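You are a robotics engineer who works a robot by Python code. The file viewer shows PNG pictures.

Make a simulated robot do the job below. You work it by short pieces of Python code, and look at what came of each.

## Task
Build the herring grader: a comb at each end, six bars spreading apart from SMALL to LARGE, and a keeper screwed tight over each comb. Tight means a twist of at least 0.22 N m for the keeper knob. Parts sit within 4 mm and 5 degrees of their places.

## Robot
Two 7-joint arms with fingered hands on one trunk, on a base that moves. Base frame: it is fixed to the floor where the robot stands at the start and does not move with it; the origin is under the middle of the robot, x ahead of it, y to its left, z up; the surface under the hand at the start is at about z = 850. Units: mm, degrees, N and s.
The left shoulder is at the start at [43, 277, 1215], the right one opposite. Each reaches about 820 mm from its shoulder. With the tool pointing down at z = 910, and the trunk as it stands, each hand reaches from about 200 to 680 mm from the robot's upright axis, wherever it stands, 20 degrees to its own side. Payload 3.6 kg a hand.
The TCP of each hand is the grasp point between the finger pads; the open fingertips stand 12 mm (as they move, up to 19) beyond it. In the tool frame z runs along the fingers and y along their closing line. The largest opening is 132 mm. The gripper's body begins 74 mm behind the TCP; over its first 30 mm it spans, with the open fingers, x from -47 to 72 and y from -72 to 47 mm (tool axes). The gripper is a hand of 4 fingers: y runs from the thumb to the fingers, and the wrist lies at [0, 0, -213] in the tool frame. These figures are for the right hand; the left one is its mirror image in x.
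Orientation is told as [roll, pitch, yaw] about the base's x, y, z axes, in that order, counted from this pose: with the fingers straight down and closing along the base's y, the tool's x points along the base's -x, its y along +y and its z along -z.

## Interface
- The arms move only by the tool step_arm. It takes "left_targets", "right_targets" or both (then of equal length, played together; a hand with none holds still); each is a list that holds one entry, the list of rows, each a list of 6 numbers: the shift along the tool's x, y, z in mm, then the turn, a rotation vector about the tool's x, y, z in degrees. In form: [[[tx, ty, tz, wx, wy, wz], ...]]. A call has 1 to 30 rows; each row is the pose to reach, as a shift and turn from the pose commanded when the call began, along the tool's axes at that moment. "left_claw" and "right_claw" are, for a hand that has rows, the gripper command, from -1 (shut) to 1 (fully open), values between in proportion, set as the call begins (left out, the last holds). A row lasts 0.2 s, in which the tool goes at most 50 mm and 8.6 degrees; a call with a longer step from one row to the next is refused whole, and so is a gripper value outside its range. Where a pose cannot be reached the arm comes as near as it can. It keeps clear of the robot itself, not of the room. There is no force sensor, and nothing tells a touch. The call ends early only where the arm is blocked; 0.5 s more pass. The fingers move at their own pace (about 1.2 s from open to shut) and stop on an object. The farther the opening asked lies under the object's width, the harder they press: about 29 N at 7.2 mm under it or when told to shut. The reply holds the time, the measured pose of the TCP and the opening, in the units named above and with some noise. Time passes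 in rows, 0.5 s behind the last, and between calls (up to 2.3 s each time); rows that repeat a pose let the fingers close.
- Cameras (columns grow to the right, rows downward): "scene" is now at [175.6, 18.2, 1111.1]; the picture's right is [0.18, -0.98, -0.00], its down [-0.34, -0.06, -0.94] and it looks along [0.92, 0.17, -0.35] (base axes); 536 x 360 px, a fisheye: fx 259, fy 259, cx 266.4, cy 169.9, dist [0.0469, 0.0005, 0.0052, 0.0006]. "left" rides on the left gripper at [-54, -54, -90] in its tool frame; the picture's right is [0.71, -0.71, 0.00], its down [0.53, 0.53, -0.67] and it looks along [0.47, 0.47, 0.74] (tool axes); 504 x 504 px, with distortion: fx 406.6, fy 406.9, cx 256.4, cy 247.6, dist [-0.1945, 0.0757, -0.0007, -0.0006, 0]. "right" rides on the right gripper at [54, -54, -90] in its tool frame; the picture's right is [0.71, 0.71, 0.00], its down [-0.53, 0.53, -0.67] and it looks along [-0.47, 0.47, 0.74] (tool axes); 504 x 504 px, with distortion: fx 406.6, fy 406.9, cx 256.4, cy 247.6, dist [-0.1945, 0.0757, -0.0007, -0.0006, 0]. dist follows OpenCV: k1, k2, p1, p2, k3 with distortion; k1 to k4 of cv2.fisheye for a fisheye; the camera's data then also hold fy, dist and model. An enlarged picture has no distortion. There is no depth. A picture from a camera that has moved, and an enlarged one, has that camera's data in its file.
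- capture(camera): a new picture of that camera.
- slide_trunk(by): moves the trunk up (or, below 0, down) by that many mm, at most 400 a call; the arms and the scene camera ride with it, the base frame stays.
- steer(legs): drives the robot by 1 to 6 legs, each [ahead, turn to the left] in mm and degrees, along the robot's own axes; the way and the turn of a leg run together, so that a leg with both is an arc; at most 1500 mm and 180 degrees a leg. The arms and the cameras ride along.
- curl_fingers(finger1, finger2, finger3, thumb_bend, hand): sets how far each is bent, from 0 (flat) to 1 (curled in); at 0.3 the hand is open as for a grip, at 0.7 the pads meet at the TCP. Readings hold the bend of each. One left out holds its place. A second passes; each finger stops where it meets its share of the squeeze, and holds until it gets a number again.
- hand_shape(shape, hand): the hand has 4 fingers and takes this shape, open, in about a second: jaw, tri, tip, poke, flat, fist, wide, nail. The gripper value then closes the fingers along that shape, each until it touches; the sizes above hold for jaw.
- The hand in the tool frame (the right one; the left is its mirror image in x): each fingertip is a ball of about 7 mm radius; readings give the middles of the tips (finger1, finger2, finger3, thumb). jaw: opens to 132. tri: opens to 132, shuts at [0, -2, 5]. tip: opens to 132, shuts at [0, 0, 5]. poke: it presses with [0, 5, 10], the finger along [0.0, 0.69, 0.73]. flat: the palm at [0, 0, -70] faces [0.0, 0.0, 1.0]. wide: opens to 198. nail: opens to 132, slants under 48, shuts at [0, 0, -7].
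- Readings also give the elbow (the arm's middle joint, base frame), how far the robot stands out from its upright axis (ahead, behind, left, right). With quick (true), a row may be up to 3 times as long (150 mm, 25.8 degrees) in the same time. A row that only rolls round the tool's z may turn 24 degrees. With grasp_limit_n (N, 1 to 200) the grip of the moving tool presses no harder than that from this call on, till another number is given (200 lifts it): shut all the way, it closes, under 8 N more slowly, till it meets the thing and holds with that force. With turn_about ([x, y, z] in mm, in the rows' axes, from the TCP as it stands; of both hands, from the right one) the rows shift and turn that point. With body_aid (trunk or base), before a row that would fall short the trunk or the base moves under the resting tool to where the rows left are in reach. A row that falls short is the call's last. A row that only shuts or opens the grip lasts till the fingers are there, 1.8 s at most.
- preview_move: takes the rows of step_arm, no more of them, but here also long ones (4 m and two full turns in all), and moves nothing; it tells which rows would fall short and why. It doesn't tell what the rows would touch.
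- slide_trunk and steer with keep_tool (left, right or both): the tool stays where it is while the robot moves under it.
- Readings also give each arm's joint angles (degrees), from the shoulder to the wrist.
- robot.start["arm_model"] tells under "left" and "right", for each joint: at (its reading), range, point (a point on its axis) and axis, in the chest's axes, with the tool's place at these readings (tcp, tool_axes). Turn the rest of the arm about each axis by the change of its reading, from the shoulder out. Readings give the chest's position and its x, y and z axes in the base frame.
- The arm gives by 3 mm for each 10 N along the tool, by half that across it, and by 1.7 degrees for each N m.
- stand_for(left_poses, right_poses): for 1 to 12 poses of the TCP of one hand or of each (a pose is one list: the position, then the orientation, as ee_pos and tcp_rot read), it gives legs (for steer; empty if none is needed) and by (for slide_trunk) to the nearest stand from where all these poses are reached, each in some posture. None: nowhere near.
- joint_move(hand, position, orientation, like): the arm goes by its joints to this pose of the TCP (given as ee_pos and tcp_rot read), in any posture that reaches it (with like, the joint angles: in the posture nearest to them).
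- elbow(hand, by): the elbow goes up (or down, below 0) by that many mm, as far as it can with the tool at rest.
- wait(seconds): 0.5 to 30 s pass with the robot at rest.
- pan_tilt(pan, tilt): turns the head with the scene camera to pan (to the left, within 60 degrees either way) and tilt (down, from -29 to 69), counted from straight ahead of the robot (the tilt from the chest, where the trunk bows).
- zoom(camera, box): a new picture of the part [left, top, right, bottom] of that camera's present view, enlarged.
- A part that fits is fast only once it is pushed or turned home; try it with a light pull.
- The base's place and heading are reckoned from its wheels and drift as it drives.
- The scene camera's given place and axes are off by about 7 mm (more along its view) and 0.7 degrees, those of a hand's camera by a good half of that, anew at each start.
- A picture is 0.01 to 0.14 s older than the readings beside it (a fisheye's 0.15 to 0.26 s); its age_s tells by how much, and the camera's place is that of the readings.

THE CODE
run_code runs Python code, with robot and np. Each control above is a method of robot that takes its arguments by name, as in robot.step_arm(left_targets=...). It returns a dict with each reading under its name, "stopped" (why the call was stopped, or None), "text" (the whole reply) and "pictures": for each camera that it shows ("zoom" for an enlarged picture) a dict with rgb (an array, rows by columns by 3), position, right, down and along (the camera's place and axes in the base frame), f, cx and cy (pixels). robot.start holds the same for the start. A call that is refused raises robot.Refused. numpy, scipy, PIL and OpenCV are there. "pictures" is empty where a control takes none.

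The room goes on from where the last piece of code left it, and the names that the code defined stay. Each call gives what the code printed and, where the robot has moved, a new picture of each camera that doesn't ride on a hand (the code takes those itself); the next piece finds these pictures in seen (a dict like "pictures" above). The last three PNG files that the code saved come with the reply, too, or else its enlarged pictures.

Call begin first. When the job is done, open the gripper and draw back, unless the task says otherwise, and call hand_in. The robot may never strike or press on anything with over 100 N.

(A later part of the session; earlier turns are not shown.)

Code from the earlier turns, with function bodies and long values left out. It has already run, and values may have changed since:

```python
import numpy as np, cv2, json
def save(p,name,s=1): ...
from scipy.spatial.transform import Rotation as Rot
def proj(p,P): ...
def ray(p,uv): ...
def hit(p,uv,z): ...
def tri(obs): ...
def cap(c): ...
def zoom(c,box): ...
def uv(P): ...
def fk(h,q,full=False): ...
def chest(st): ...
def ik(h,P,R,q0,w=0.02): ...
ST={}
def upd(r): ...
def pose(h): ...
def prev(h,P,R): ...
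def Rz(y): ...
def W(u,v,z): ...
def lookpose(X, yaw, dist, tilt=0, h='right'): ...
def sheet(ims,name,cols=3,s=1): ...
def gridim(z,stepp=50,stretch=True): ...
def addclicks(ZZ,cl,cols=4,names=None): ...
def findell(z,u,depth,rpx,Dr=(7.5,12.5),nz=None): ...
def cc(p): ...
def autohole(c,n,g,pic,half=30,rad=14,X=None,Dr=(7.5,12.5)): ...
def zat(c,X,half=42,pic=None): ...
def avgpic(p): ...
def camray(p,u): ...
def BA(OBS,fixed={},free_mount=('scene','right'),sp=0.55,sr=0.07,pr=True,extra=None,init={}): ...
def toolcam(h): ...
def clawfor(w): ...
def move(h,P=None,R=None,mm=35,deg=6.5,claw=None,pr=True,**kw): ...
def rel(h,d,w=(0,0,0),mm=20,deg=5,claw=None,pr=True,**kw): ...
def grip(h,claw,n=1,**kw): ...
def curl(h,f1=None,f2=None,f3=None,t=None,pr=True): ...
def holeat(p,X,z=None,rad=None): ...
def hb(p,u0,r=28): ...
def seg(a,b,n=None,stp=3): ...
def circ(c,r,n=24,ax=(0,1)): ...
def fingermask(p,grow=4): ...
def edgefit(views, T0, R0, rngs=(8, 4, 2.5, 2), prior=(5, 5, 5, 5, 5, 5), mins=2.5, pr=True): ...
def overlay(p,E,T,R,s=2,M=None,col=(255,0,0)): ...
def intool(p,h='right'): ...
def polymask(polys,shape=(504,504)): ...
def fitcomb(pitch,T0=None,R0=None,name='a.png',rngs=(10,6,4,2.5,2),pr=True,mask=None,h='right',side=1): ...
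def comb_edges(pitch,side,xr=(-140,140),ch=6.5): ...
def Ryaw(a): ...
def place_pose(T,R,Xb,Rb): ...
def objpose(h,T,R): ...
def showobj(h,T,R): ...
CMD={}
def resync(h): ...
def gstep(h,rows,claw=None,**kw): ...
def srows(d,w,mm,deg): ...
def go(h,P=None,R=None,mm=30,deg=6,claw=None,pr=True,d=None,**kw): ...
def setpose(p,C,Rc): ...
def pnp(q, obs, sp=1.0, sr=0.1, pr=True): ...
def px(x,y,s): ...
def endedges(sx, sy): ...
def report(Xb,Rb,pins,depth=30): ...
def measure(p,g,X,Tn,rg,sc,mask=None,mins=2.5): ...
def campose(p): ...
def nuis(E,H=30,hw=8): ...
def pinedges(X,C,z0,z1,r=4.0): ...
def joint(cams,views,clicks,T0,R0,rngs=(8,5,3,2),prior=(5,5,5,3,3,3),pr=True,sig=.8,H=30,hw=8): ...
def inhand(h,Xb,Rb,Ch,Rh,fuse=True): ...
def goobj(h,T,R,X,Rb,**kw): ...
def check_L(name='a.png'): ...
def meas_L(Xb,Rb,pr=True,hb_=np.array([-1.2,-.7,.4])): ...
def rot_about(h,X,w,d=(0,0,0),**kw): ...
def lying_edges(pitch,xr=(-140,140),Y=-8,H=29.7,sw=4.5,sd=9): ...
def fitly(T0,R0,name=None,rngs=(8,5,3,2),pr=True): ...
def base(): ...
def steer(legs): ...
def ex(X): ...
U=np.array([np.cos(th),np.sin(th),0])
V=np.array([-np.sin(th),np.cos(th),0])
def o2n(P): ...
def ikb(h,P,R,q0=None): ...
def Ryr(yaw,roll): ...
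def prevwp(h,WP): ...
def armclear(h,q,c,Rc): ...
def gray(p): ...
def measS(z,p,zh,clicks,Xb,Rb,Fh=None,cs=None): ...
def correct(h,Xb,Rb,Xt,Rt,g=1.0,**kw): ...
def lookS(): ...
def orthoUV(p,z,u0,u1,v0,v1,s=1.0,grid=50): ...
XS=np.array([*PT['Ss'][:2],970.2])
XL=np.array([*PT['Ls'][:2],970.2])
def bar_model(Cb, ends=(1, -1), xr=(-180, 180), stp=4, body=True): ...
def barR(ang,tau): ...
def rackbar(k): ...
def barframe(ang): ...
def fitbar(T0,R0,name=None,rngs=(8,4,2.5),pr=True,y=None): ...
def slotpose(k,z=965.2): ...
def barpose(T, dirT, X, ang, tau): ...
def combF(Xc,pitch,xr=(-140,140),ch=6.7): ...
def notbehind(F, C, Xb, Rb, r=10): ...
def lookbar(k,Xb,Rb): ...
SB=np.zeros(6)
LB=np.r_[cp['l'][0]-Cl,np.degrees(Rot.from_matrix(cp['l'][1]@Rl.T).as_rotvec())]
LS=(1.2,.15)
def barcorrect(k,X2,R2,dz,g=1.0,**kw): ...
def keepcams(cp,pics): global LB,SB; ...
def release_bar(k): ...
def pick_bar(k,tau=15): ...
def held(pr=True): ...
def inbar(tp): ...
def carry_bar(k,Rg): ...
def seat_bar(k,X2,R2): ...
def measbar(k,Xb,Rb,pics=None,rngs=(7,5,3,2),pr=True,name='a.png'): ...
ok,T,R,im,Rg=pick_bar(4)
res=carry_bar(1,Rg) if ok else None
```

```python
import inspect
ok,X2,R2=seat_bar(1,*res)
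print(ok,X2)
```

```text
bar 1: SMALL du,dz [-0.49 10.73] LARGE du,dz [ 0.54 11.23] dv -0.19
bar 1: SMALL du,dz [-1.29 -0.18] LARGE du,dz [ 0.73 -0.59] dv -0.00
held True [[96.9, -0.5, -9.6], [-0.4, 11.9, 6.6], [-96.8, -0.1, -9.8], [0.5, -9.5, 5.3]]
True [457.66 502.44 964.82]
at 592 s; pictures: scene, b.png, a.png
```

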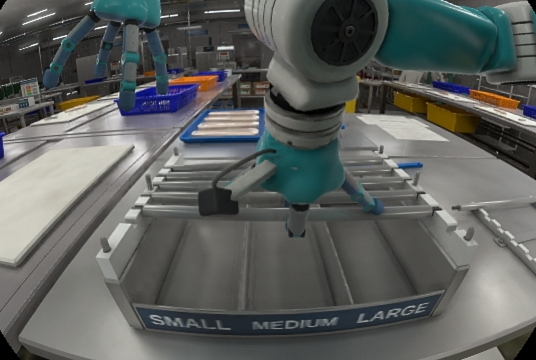

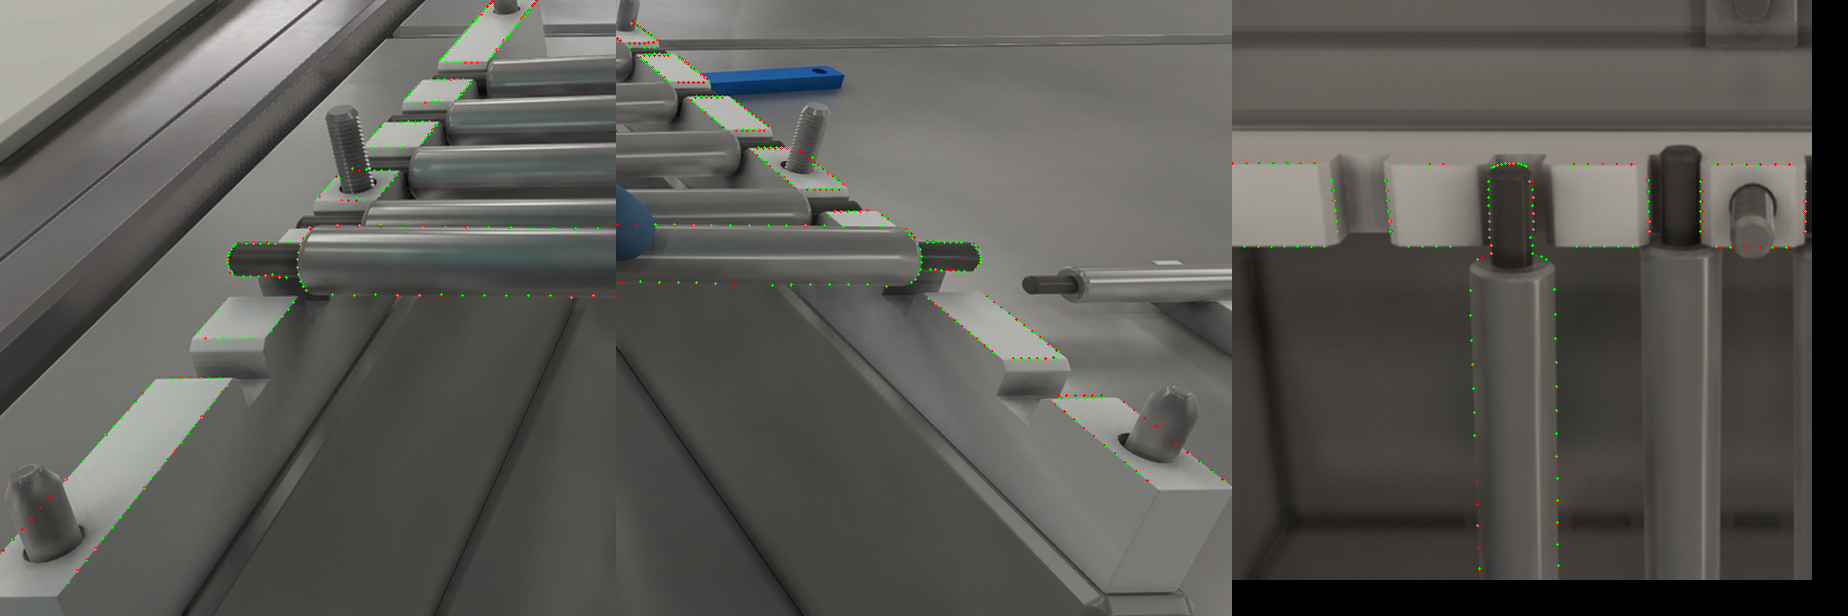

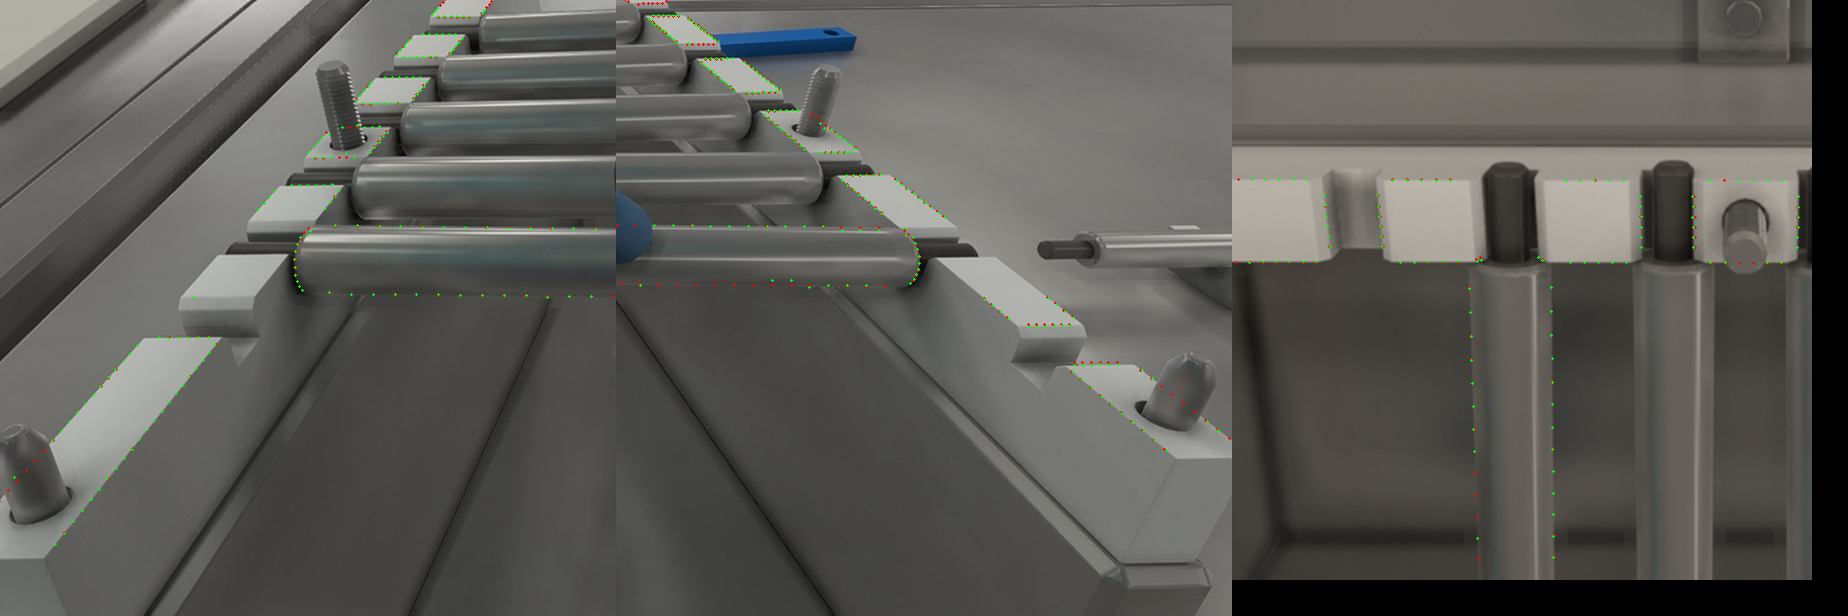

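```python
release_bar(1)
ok,T,R,im,Rg=pick_bar(5)
print(ok,T)
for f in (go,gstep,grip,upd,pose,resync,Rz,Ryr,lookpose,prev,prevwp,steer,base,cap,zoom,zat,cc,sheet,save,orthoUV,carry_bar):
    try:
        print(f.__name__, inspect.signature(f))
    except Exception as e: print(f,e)
```

```text
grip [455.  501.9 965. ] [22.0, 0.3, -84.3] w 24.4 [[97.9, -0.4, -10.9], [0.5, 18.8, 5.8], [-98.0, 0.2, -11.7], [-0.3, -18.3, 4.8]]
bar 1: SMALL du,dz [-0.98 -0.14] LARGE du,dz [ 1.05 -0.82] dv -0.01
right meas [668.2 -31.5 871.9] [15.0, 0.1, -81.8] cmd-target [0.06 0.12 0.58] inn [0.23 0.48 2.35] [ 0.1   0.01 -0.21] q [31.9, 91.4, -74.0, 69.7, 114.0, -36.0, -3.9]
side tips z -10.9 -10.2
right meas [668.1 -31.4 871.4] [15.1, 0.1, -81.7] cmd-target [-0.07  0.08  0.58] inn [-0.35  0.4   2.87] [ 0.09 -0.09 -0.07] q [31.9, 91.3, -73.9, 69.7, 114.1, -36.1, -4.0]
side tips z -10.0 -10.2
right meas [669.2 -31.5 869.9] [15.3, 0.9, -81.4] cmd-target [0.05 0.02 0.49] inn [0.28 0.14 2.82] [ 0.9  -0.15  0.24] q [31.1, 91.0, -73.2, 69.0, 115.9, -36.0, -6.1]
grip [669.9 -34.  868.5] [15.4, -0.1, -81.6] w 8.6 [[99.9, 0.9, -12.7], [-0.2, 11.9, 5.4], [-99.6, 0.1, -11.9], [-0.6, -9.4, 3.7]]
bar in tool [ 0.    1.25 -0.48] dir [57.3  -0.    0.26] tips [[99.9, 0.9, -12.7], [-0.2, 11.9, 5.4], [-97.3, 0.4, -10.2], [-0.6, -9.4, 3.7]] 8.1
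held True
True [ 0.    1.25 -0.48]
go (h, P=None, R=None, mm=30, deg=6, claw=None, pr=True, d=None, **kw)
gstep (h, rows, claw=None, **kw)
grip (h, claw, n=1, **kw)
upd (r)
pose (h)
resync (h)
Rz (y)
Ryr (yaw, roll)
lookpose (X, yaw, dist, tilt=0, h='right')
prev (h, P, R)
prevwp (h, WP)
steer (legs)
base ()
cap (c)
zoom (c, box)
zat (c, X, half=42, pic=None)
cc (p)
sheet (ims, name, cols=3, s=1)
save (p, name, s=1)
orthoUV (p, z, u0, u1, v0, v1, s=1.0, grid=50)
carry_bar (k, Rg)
at 616 s; pictures: scene, c.png
```

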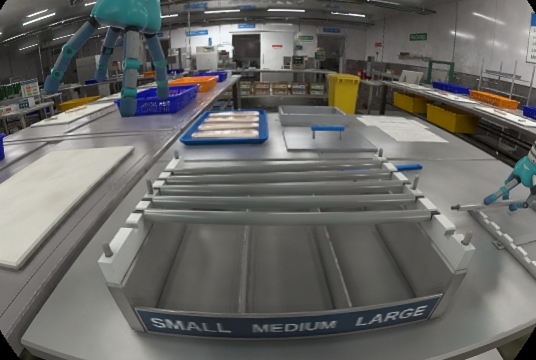

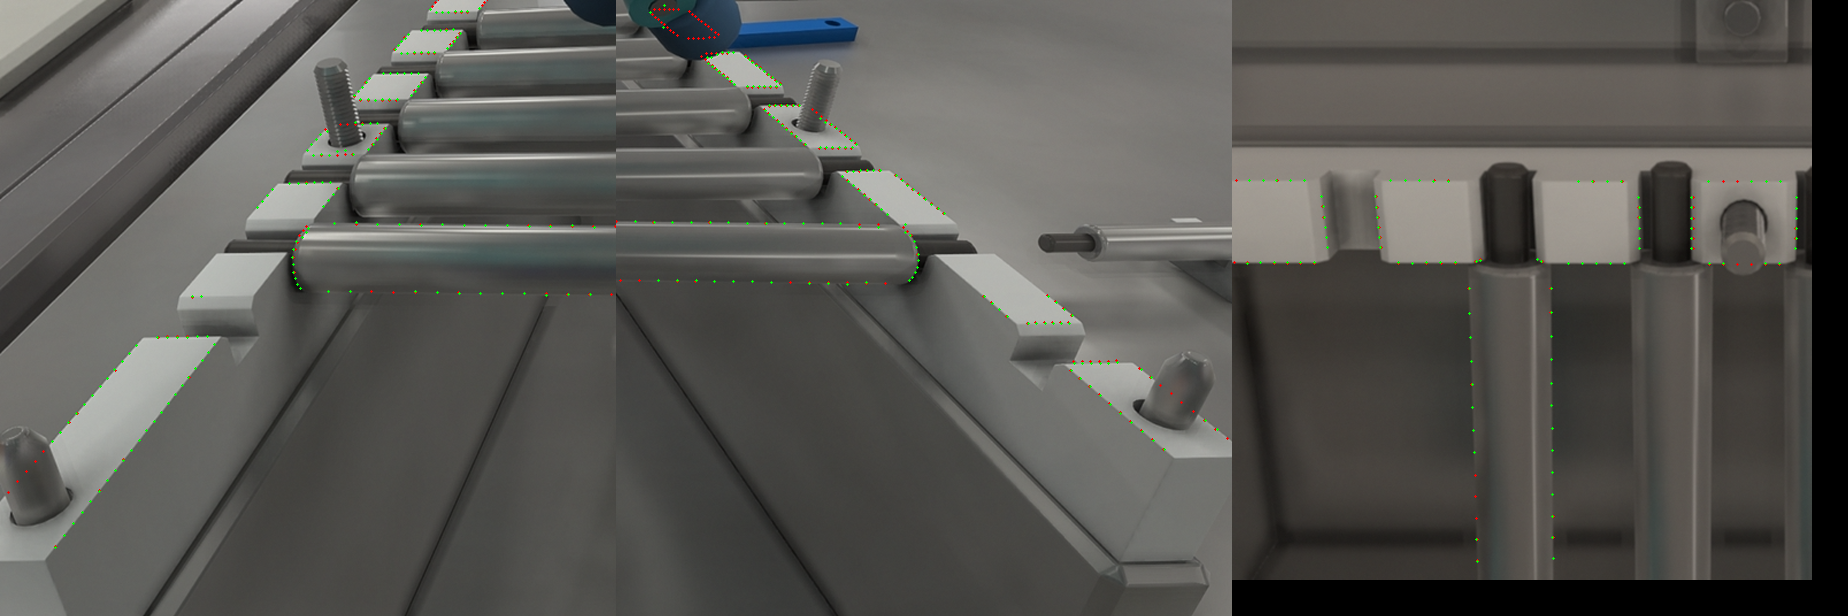

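```python
Xs,Rs=slotpose(0)[:2] if isinstance(slotpose(0),tuple) else (None,None)
print(slotpose(0)); print(Rg)
```

```text
(array([422.55, 497.09, 965.2 ]), np.float64(94.29768381485394))
[[-0.15  0.96  0.26]
 [ 0.99  0.14  0.04]
 [ 0.    0.26 -0.97]]
at 616 s; pictures: none, as the robot has not moved
```

```python
src=inspect.getsource(carry_bar).replace("def carry_bar(k,Rg):","def carry_bar2(k,Rg,lean=22):").replace(",aS,22)",",aS,lean)")
exec(src)
res=carry_bar2(0,Rg,17)
print(res)
```

```text
held True [[99.9, 0.9, -12.7], [-0.2, 11.9, 5.4], [-97.3, 0.4, -10.2], [-0.6, -9.4, 3.7]]
held True [[99.9, 0.9, -12.7], [-0.2, 11.9, 5.4], [-97.3, 0.4, -10.2], [-0.6, -9.4, 3.7]]
held True [[99.9, 0.9, -12.7], [-0.2, 11.9, 5.4], [-97.3, 0.4, -10.2], [-0.1, -9.3, 5.2]]
right meas [421.3 496.2 988.1] [17.2, -0.9, -85.9] cmd-target [-0.03 -0.25 -0.15] inn [-0.08 -0.8  -0.48] [-0.17 -0.21  0.02] q [72.6, 40.0, -75.1, 124.2, 63.6, -97.9, 119.6]
['sE n62 0.43', 'sF n163 0.04', 'sE n56 0.44', 'sF n106 0.18', 'lE n59 0.27', 'lF n69 0.24'] clk []
 obj dx [ 1.96 -0.67  1.02  0.    0.06  0.21] sd [0.14 0.13 0.09 0.01 0.03 0.04]
 cam s [ 0.19  0.39 -0.   -0.03  0.    0.02]
 cam l [ 0.3   0.57  0.99  0.05  0.01 -0.03]
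 nuis [-0.08 -0.17 -0.13 -0.35 -0.08 -0.28 -0.11  0.04 -0.11  0.01  0.08 -0.2   0.22  0.16  0.1 ]
bar 0: SMALL du,dz [-0.21 23.71] LARGE du,dz [ 1.43 25.37] dv 1.13
(array([422.98, 498.3 , 989.74]), array([[-0.08, -1.  , -0.  ],
       [ 1.  , -0.08,  0.  ],
       [-0.  ,  0.  ,  1.  ]]))
at 634 s; pictures: scene, a.png
```

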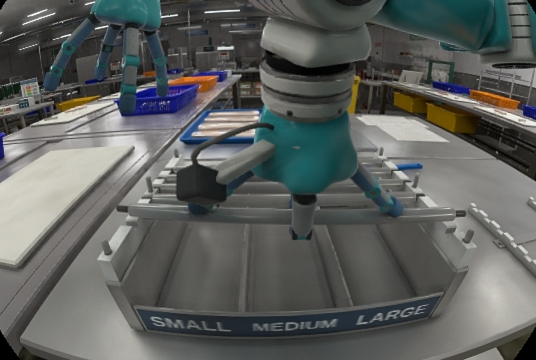

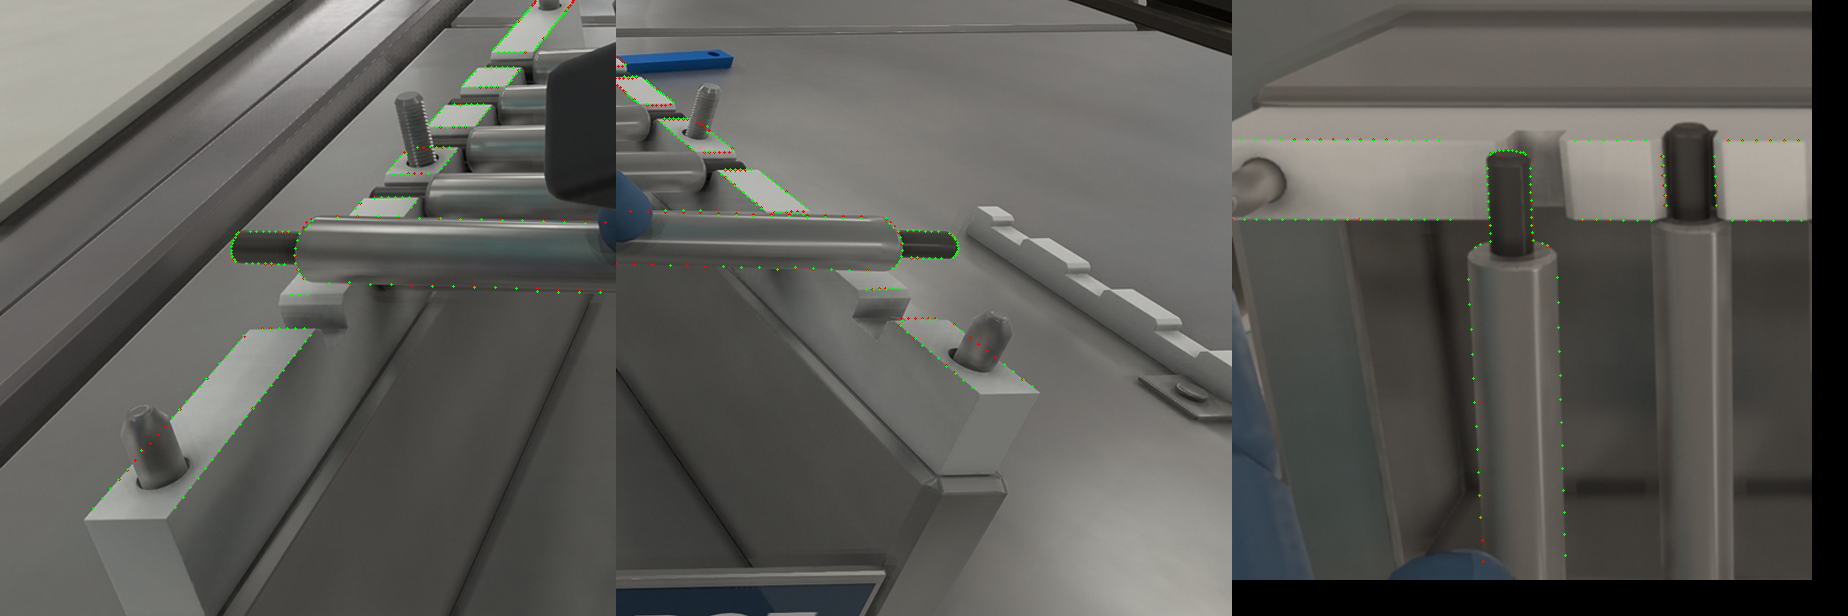

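```python
ok,X2,R2=seat_bar(0,*res)
print(ok,X2)
```

```text
bar 0: SMALL du,dz [-2.56 10.98] LARGE du,dz [-0.49  8.56] dv 1.52
bar 0: SMALL du,dz [-2.19 11.02] LARGE du,dz [-0.52  9.95] dv 0.31
bar 0: SMALL du,dz [-0.7   0.98] LARGE du,dz [ 0.4  -0.12] dv 0.26
held True [[99.9, 0.9, -12.7], [0.2, 10.8, 5.4], [-97.3, 0.4, -10.2], [0.0, -9.8, 5.3]]
True [422.36 497.32 965.63]
at 638 s; pictures: scene, b.png, a.png
```

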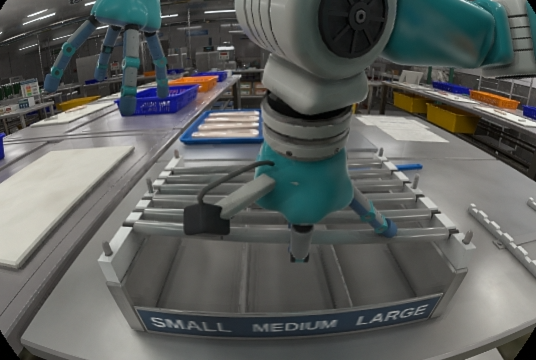

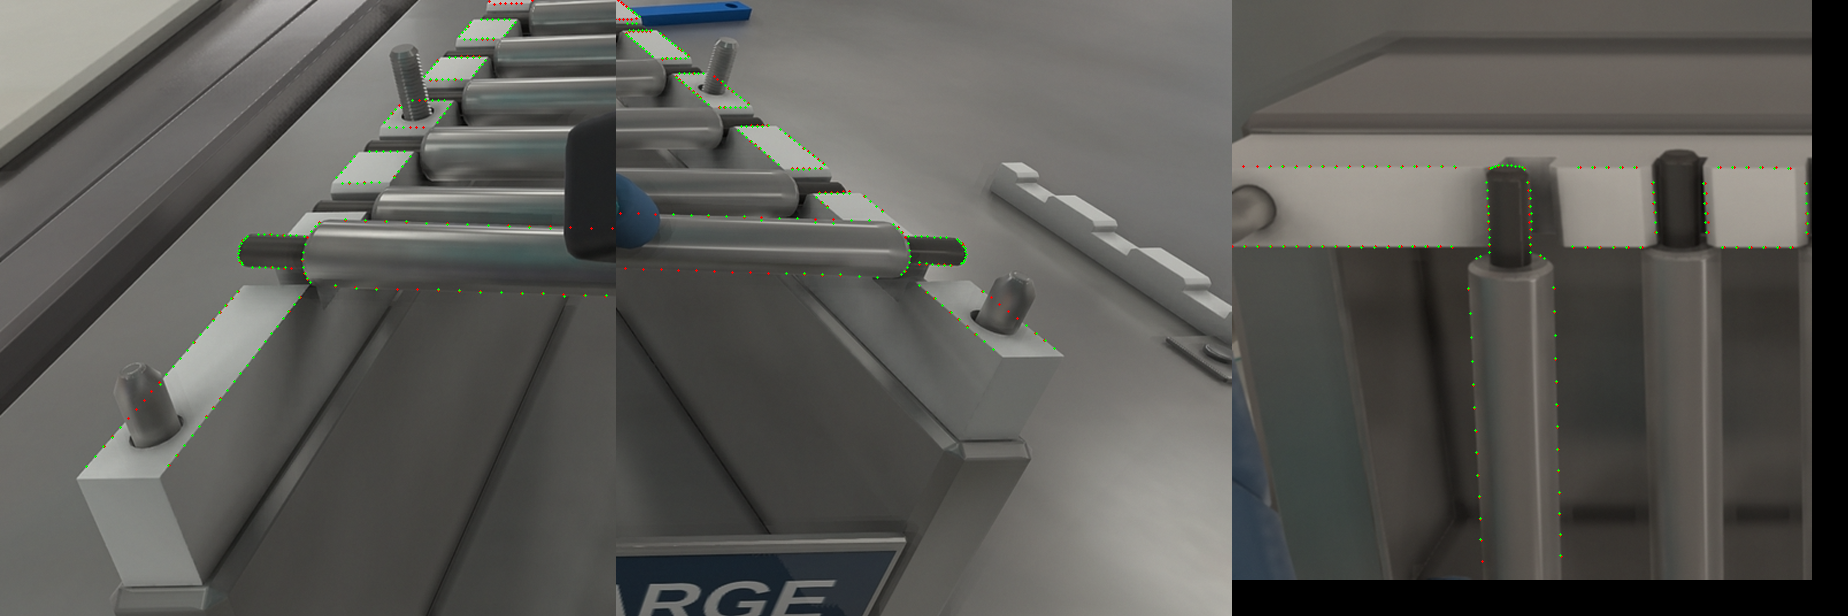

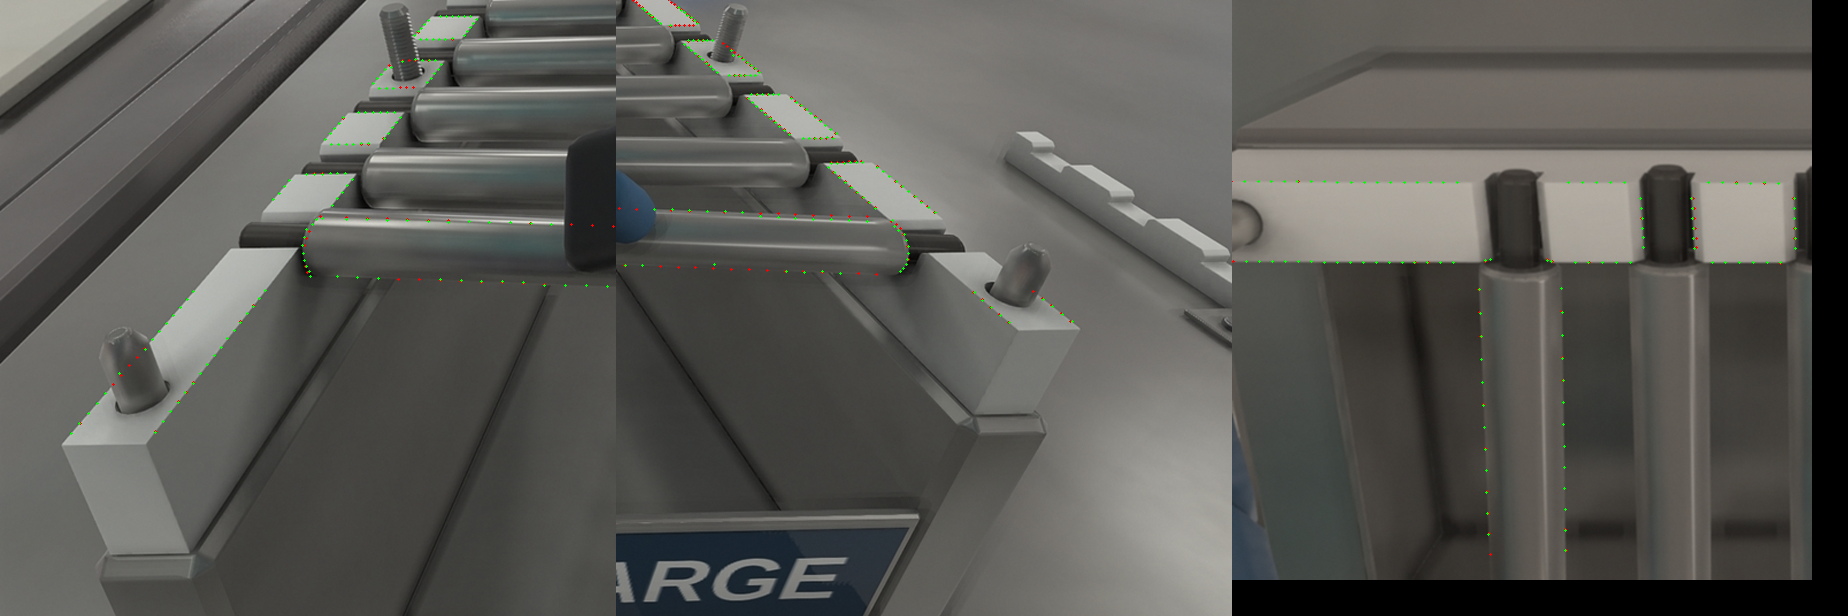

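```python
release_bar(0)
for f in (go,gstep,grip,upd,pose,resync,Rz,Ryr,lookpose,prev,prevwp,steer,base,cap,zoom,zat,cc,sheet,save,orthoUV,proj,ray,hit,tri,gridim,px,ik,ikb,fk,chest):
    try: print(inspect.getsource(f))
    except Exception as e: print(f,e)
```

```text
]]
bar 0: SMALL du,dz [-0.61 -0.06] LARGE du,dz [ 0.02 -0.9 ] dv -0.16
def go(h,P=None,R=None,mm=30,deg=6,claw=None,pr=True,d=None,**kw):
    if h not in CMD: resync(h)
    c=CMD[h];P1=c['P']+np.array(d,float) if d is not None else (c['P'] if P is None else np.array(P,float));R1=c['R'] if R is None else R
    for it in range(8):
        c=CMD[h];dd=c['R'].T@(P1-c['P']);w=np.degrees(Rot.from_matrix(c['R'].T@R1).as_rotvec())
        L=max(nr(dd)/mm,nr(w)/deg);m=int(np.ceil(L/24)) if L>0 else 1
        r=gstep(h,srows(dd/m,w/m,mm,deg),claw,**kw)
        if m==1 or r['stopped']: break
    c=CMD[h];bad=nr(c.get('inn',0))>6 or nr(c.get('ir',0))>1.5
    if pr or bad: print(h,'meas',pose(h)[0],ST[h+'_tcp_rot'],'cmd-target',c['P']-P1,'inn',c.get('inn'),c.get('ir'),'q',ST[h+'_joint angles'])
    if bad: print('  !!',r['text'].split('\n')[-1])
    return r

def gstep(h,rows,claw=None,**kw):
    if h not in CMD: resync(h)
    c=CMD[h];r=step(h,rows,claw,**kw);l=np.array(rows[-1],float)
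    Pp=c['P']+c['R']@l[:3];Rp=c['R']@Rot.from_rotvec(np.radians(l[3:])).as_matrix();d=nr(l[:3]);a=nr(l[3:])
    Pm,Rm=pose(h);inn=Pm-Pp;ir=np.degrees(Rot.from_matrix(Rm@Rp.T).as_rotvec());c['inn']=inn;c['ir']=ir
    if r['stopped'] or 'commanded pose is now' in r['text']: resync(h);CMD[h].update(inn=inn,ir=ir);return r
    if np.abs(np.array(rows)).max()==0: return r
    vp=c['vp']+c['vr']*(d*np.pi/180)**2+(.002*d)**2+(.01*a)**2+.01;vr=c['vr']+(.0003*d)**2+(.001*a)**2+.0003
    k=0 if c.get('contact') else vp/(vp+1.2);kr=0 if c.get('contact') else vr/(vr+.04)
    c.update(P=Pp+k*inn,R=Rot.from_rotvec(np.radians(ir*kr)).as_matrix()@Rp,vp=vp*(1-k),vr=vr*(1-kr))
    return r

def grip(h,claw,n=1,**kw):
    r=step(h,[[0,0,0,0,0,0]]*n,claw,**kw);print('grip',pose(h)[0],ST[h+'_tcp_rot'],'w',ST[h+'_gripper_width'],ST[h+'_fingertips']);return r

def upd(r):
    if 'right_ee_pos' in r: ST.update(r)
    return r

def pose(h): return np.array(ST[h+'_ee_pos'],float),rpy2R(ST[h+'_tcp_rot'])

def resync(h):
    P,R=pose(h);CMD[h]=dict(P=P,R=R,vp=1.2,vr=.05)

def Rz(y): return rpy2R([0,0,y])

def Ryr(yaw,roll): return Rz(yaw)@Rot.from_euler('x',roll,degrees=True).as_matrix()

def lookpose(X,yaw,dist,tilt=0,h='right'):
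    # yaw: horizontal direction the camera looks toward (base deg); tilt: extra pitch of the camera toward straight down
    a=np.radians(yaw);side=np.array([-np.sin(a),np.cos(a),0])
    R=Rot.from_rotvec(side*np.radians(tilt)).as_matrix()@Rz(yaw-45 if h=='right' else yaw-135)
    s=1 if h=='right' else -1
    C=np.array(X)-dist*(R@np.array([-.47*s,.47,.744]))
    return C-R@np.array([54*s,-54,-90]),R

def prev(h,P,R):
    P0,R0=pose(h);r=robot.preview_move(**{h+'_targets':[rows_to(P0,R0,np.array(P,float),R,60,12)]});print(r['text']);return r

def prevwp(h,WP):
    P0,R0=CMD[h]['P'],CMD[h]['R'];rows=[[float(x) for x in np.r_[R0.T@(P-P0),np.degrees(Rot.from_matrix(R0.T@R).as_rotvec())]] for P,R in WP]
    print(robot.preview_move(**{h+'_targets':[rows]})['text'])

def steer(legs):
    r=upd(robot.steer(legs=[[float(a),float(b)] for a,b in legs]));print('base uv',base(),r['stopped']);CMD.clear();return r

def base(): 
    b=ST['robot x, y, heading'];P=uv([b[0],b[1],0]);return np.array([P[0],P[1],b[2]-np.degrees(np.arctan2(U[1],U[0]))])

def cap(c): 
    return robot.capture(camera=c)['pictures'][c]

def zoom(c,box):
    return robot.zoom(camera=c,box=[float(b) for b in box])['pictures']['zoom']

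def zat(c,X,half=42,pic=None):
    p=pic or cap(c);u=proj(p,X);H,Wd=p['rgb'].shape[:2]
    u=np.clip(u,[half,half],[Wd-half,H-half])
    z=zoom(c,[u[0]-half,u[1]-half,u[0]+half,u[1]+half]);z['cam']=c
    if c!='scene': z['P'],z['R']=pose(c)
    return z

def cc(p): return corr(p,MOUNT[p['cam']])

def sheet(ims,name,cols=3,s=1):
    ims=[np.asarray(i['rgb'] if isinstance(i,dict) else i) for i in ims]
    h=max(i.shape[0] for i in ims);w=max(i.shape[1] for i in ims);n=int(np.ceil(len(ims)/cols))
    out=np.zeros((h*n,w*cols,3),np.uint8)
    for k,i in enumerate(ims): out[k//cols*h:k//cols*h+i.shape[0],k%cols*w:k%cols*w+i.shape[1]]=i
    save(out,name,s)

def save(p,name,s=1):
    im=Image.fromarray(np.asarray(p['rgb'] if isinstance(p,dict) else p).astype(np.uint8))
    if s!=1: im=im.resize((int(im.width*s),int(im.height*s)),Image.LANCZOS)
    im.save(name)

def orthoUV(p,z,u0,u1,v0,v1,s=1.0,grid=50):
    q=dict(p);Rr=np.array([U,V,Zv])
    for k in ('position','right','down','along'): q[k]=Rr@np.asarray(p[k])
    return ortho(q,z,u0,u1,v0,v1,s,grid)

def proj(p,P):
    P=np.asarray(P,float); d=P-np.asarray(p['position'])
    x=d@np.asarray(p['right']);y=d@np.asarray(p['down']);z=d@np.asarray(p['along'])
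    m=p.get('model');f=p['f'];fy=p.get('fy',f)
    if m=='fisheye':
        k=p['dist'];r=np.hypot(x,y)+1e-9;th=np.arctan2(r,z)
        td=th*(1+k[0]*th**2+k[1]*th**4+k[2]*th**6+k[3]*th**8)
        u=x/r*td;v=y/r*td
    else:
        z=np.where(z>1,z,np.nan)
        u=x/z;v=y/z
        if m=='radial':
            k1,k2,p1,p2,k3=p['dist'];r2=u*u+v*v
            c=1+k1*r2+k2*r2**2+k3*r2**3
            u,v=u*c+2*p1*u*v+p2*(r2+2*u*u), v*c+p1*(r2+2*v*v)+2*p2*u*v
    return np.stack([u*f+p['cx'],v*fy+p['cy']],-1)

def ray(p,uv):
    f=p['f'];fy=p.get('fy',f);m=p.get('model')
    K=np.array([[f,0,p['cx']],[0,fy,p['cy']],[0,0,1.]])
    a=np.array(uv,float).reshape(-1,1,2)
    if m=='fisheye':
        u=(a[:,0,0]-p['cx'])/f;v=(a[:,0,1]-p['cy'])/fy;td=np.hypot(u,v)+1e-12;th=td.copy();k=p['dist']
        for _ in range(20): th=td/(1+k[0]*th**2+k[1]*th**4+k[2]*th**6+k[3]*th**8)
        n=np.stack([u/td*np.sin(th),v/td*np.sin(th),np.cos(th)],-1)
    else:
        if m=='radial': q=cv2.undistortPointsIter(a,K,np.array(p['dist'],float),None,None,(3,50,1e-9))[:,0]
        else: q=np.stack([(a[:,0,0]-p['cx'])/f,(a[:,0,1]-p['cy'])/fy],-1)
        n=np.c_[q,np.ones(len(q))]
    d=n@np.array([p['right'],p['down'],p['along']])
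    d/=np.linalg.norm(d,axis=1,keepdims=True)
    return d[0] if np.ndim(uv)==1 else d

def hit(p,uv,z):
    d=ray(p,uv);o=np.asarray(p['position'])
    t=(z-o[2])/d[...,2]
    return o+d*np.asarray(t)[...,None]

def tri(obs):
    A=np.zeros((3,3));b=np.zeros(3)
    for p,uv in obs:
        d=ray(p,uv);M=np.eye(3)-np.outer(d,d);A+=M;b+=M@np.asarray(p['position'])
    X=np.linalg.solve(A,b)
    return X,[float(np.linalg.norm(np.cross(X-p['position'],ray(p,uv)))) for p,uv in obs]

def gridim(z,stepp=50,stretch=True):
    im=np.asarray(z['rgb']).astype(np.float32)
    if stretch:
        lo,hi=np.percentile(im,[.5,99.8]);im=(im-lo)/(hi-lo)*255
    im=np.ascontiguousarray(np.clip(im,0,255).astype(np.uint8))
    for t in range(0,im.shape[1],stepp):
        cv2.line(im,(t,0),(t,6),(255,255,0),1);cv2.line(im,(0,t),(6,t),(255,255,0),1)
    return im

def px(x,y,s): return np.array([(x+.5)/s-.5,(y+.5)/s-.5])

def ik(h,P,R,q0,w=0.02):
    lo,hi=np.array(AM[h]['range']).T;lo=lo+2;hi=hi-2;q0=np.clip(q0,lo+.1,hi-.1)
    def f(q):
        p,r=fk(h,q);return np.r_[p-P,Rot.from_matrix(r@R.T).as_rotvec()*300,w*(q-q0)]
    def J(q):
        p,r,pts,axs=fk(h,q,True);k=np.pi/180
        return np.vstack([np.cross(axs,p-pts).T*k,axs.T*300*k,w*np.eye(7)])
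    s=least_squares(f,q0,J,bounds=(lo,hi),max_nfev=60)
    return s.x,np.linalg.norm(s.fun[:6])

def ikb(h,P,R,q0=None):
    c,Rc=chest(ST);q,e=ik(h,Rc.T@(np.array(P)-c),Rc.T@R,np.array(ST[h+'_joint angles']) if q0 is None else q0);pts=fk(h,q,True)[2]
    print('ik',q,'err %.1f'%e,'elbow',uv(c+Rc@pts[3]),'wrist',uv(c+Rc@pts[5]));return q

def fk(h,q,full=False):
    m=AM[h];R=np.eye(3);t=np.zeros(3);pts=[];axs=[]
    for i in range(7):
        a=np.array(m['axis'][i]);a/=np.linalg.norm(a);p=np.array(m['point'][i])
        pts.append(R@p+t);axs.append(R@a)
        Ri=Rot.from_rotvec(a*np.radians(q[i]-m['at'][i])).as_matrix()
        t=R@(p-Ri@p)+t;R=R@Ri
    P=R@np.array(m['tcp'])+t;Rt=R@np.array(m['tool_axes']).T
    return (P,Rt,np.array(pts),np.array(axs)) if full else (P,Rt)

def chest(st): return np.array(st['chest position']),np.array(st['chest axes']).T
at 643 s; pictures: scene, c.png
```

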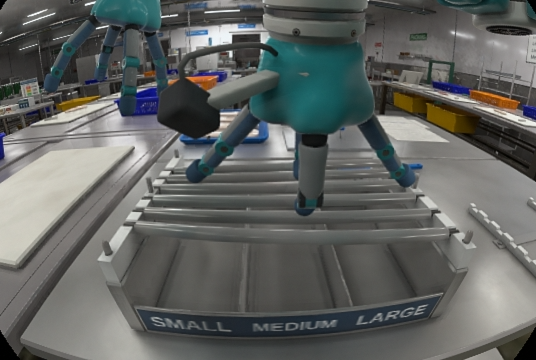

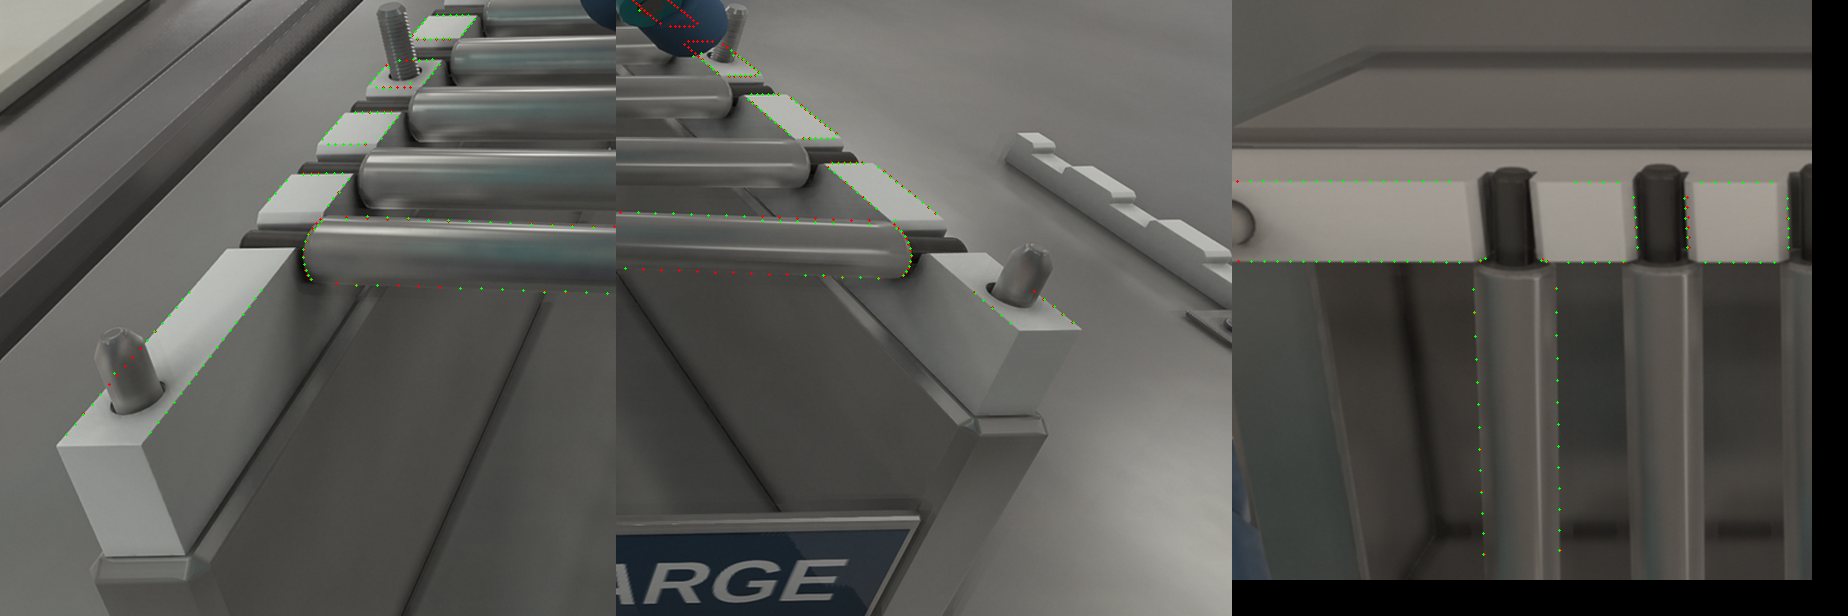

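```python
go('right',d=[0,0,25],mm=20,pr=False)
P,R=lookpose(W(860,170,860),8.66,260,8)
print(uv(P))
prevwp('right',[(W(560,300,1070),CMD['right']['R']),(P,R)])
q=ikb('right',P,R)
print(robot.stand_for(right_poses=[list(W(899,122,860))+[0,0,8.66+90]]))
print(robot.stand_for(right_poses=[list(W(885,480,860))+[0,0,8.66+90]]))
print(ST['text'])
```

```text
[778.89 170.   975.86]
every row is in reach
right fingertips at the last pose, as now bent (base frame): [[669.0, 342.0, 993.0], [754.0, 299.0, 969.0], [818.0, 230.0, 973.0], [732.0, 270.0, 973.0]]
ik [ 70.59  47.5  -64.53  32.15  87.71 -91.61 -29.47] err 0.1 elbow [ 524.97  120.95 1219.39] wrist [ 808.37  169.91 1186.72]
{'stopped': None, 'text': 'legs: [[0.0, 76.0], [-309.2, 0.0], [0.0, -16.0]]\nby: -200.0', 'legs': [[0.0, 76.0], [-309.2, 0.0], [0.0, -16.0]], 'by': -200.0, 'pictures': {}}
{'stopped': None, 'text': 'legs: [[0.0, -90.0], [75.0, 0.0], [0.0, 150.0]]\nby: -200.0', 'legs': [[0.0, -90.0], [75.0, 0.0], [0.0, 150.0]], 'by': -200.0, 'pictures': {}}
time: 644.2
left_ee_pos: [477.1, 727.9, 1120.3]
left_tcp_rot: [-14.3, -13.8, 145.3]
left_gripper_width: 132.1
left_shape: jaw
left_bend: [0.3, 0.3, 0.3, 0.3]
left_fingertips: [[-73.0, 0.0, 4.2], [-0.2, 73.7, 4.6], [73.5, 0.7, 4.6], [-0.1, -72.5, 4.7]]
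left_joint angles: [103.6, 16.8, -84.3, 59.1, -87.6, 99.9, 87.7]
left_elbow: [233.1, 797.8, 1334.0]
right_ee_pos: [410.0, 493.6, 1061.3]
right_tcp_rot: [16.9, -0.6, -86.1]
right_gripper_width: 25.1
right_shape: tip
right_bend: [0.06, 0.63, 0.08, 0.62]
right_fingertips: [[94.9, -0.7, -7.8], [-0.3, 18.0, 4.4], [-91.8, -1.0, -5.8], [0.0, -19.7, 5.8]]
right_joint angles: [82.7, 42.7, -70.7, 127.7, 77.0, -99.9, 123.0]
right_elbow: [500.9, 246.3, 1267.5]
right joints allow a turn about the tool's z of: [50.0, -300.0]
trunk travel left (down, up): [-524.0, 152.0]
robot x, y, heading: [32.2, 448.4, 26.6]
stands out: [604.0, 261.0, 346.0, 446.0]
chest position: [30.9, 444.9, 1245.9]
chest axes: [[0.8926, 0.4508, -0.0079], [-0.4508, 0.8926, 0.0001], [0.0071, 0.0035, 1.0]]
head pan, tilt: [-19.0, 25.0]
at 644 s; pictures: scene
```

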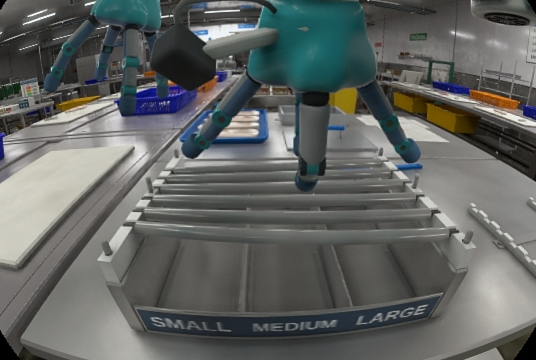

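```python
P,R=lookpose(W(860,170,860),8.66,340,0)
print(uv(P))
go('right',W(560,330,1075),mm=30,pr=False)
go('right',P,R,mm=30)
def shot(h='right'):
    p=cap(h);p['cam']=h
    if h!='scene': p['P'],p['R']=pose(h)
    return p
k1=shot();save(k1,'a.png',2)
save(orthoUV(cc(k1),860,740,1000,-60,340,3),'b.png')
```

```text
[ 710.38  170.   1022.96]
right meas [ 675.4  274.8 1021.5] [-0.1, 0.1, -36.4] cmd-target [-0.51 -0.1  -0.58] inn [-1.27 -0.24 -1.46] [-0.02  0.14 -0.06] q [67.8, 73.2, -67.8, 82.6, 93.0, -84.5, -3.3]
at 649 s; pictures: scene, a.png, b.png
```

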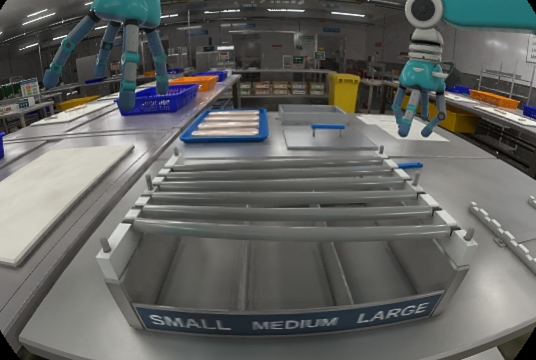

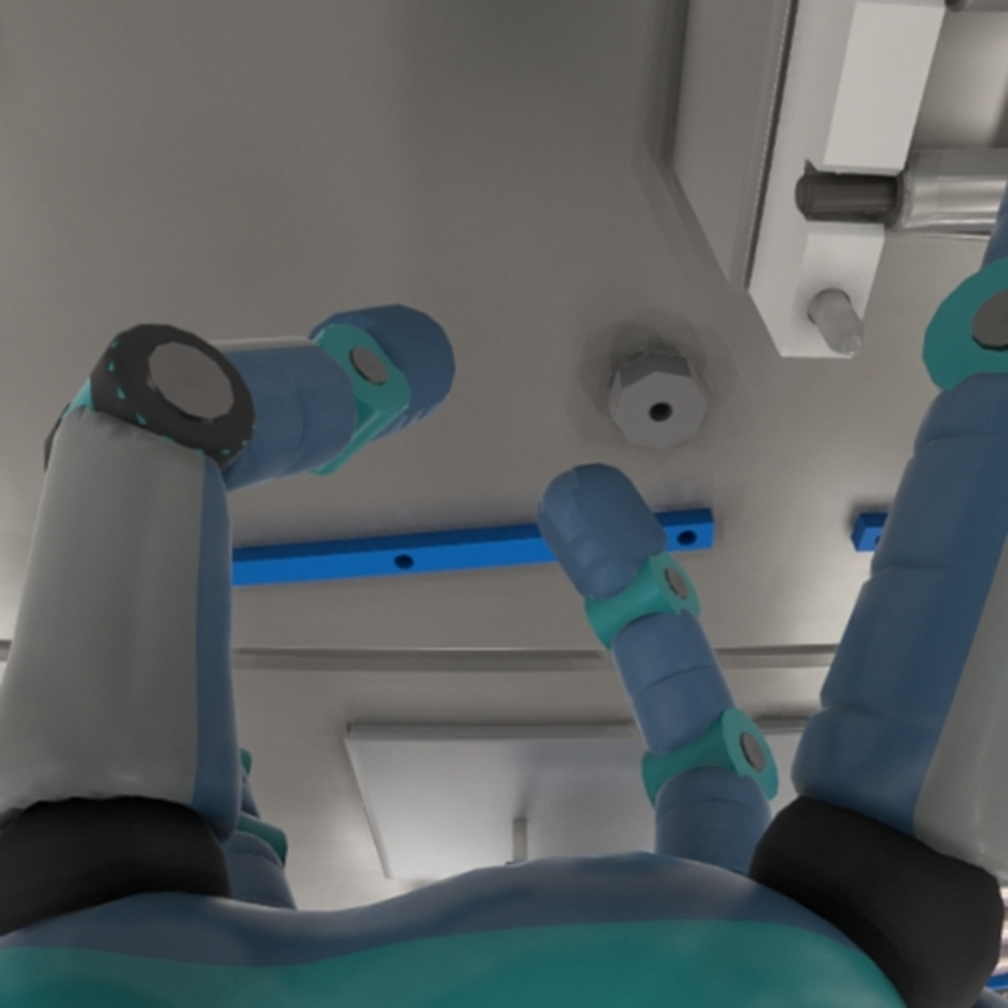

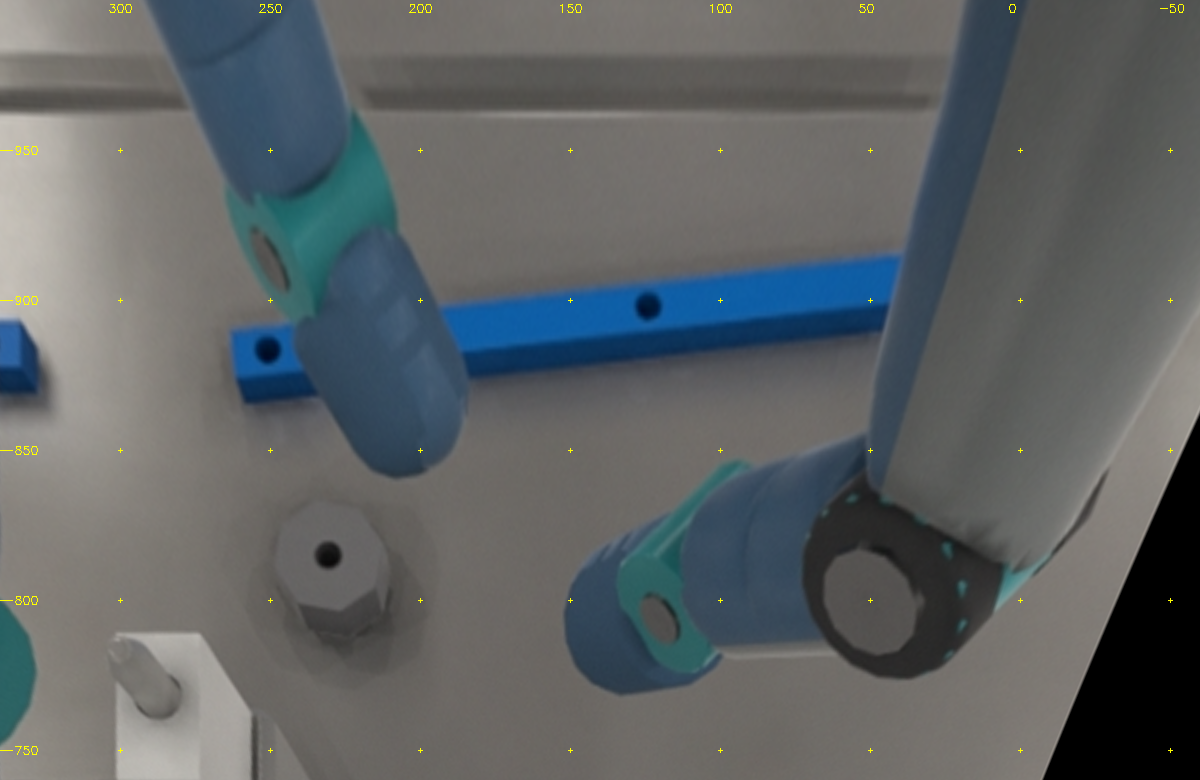

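```python
go('right',d=[0,0,15],pr=False)
upd(robot.hand_shape(shape='flat',hand='right'));print(ST['right_fingertips'])
k2=shot()
upd(robot.hand_shape(shape='wide',hand='right'));print(ST['right_fingertips'])
k3=shot()
sheet([k2,k3],'a.png',2,1.5)
kz1=zat('right',W(808,229,865),42,k3)
save(kz1,'b.png',1.5)
```

```text
[[22.9, 0.5, 14.1], [0.6, 22.8, 13.4], [-23.6, 0.0, 13.8], [-0.3, 19.0, -3.7]]
[[100.5, 0.1, -12.9], [0.0, 101.2, -14.2], [-101.5, 0.0, -13.7], [-0.2, -99.4, -12.9]]
at 651 s; pictures: scene, a.png, b.png
```

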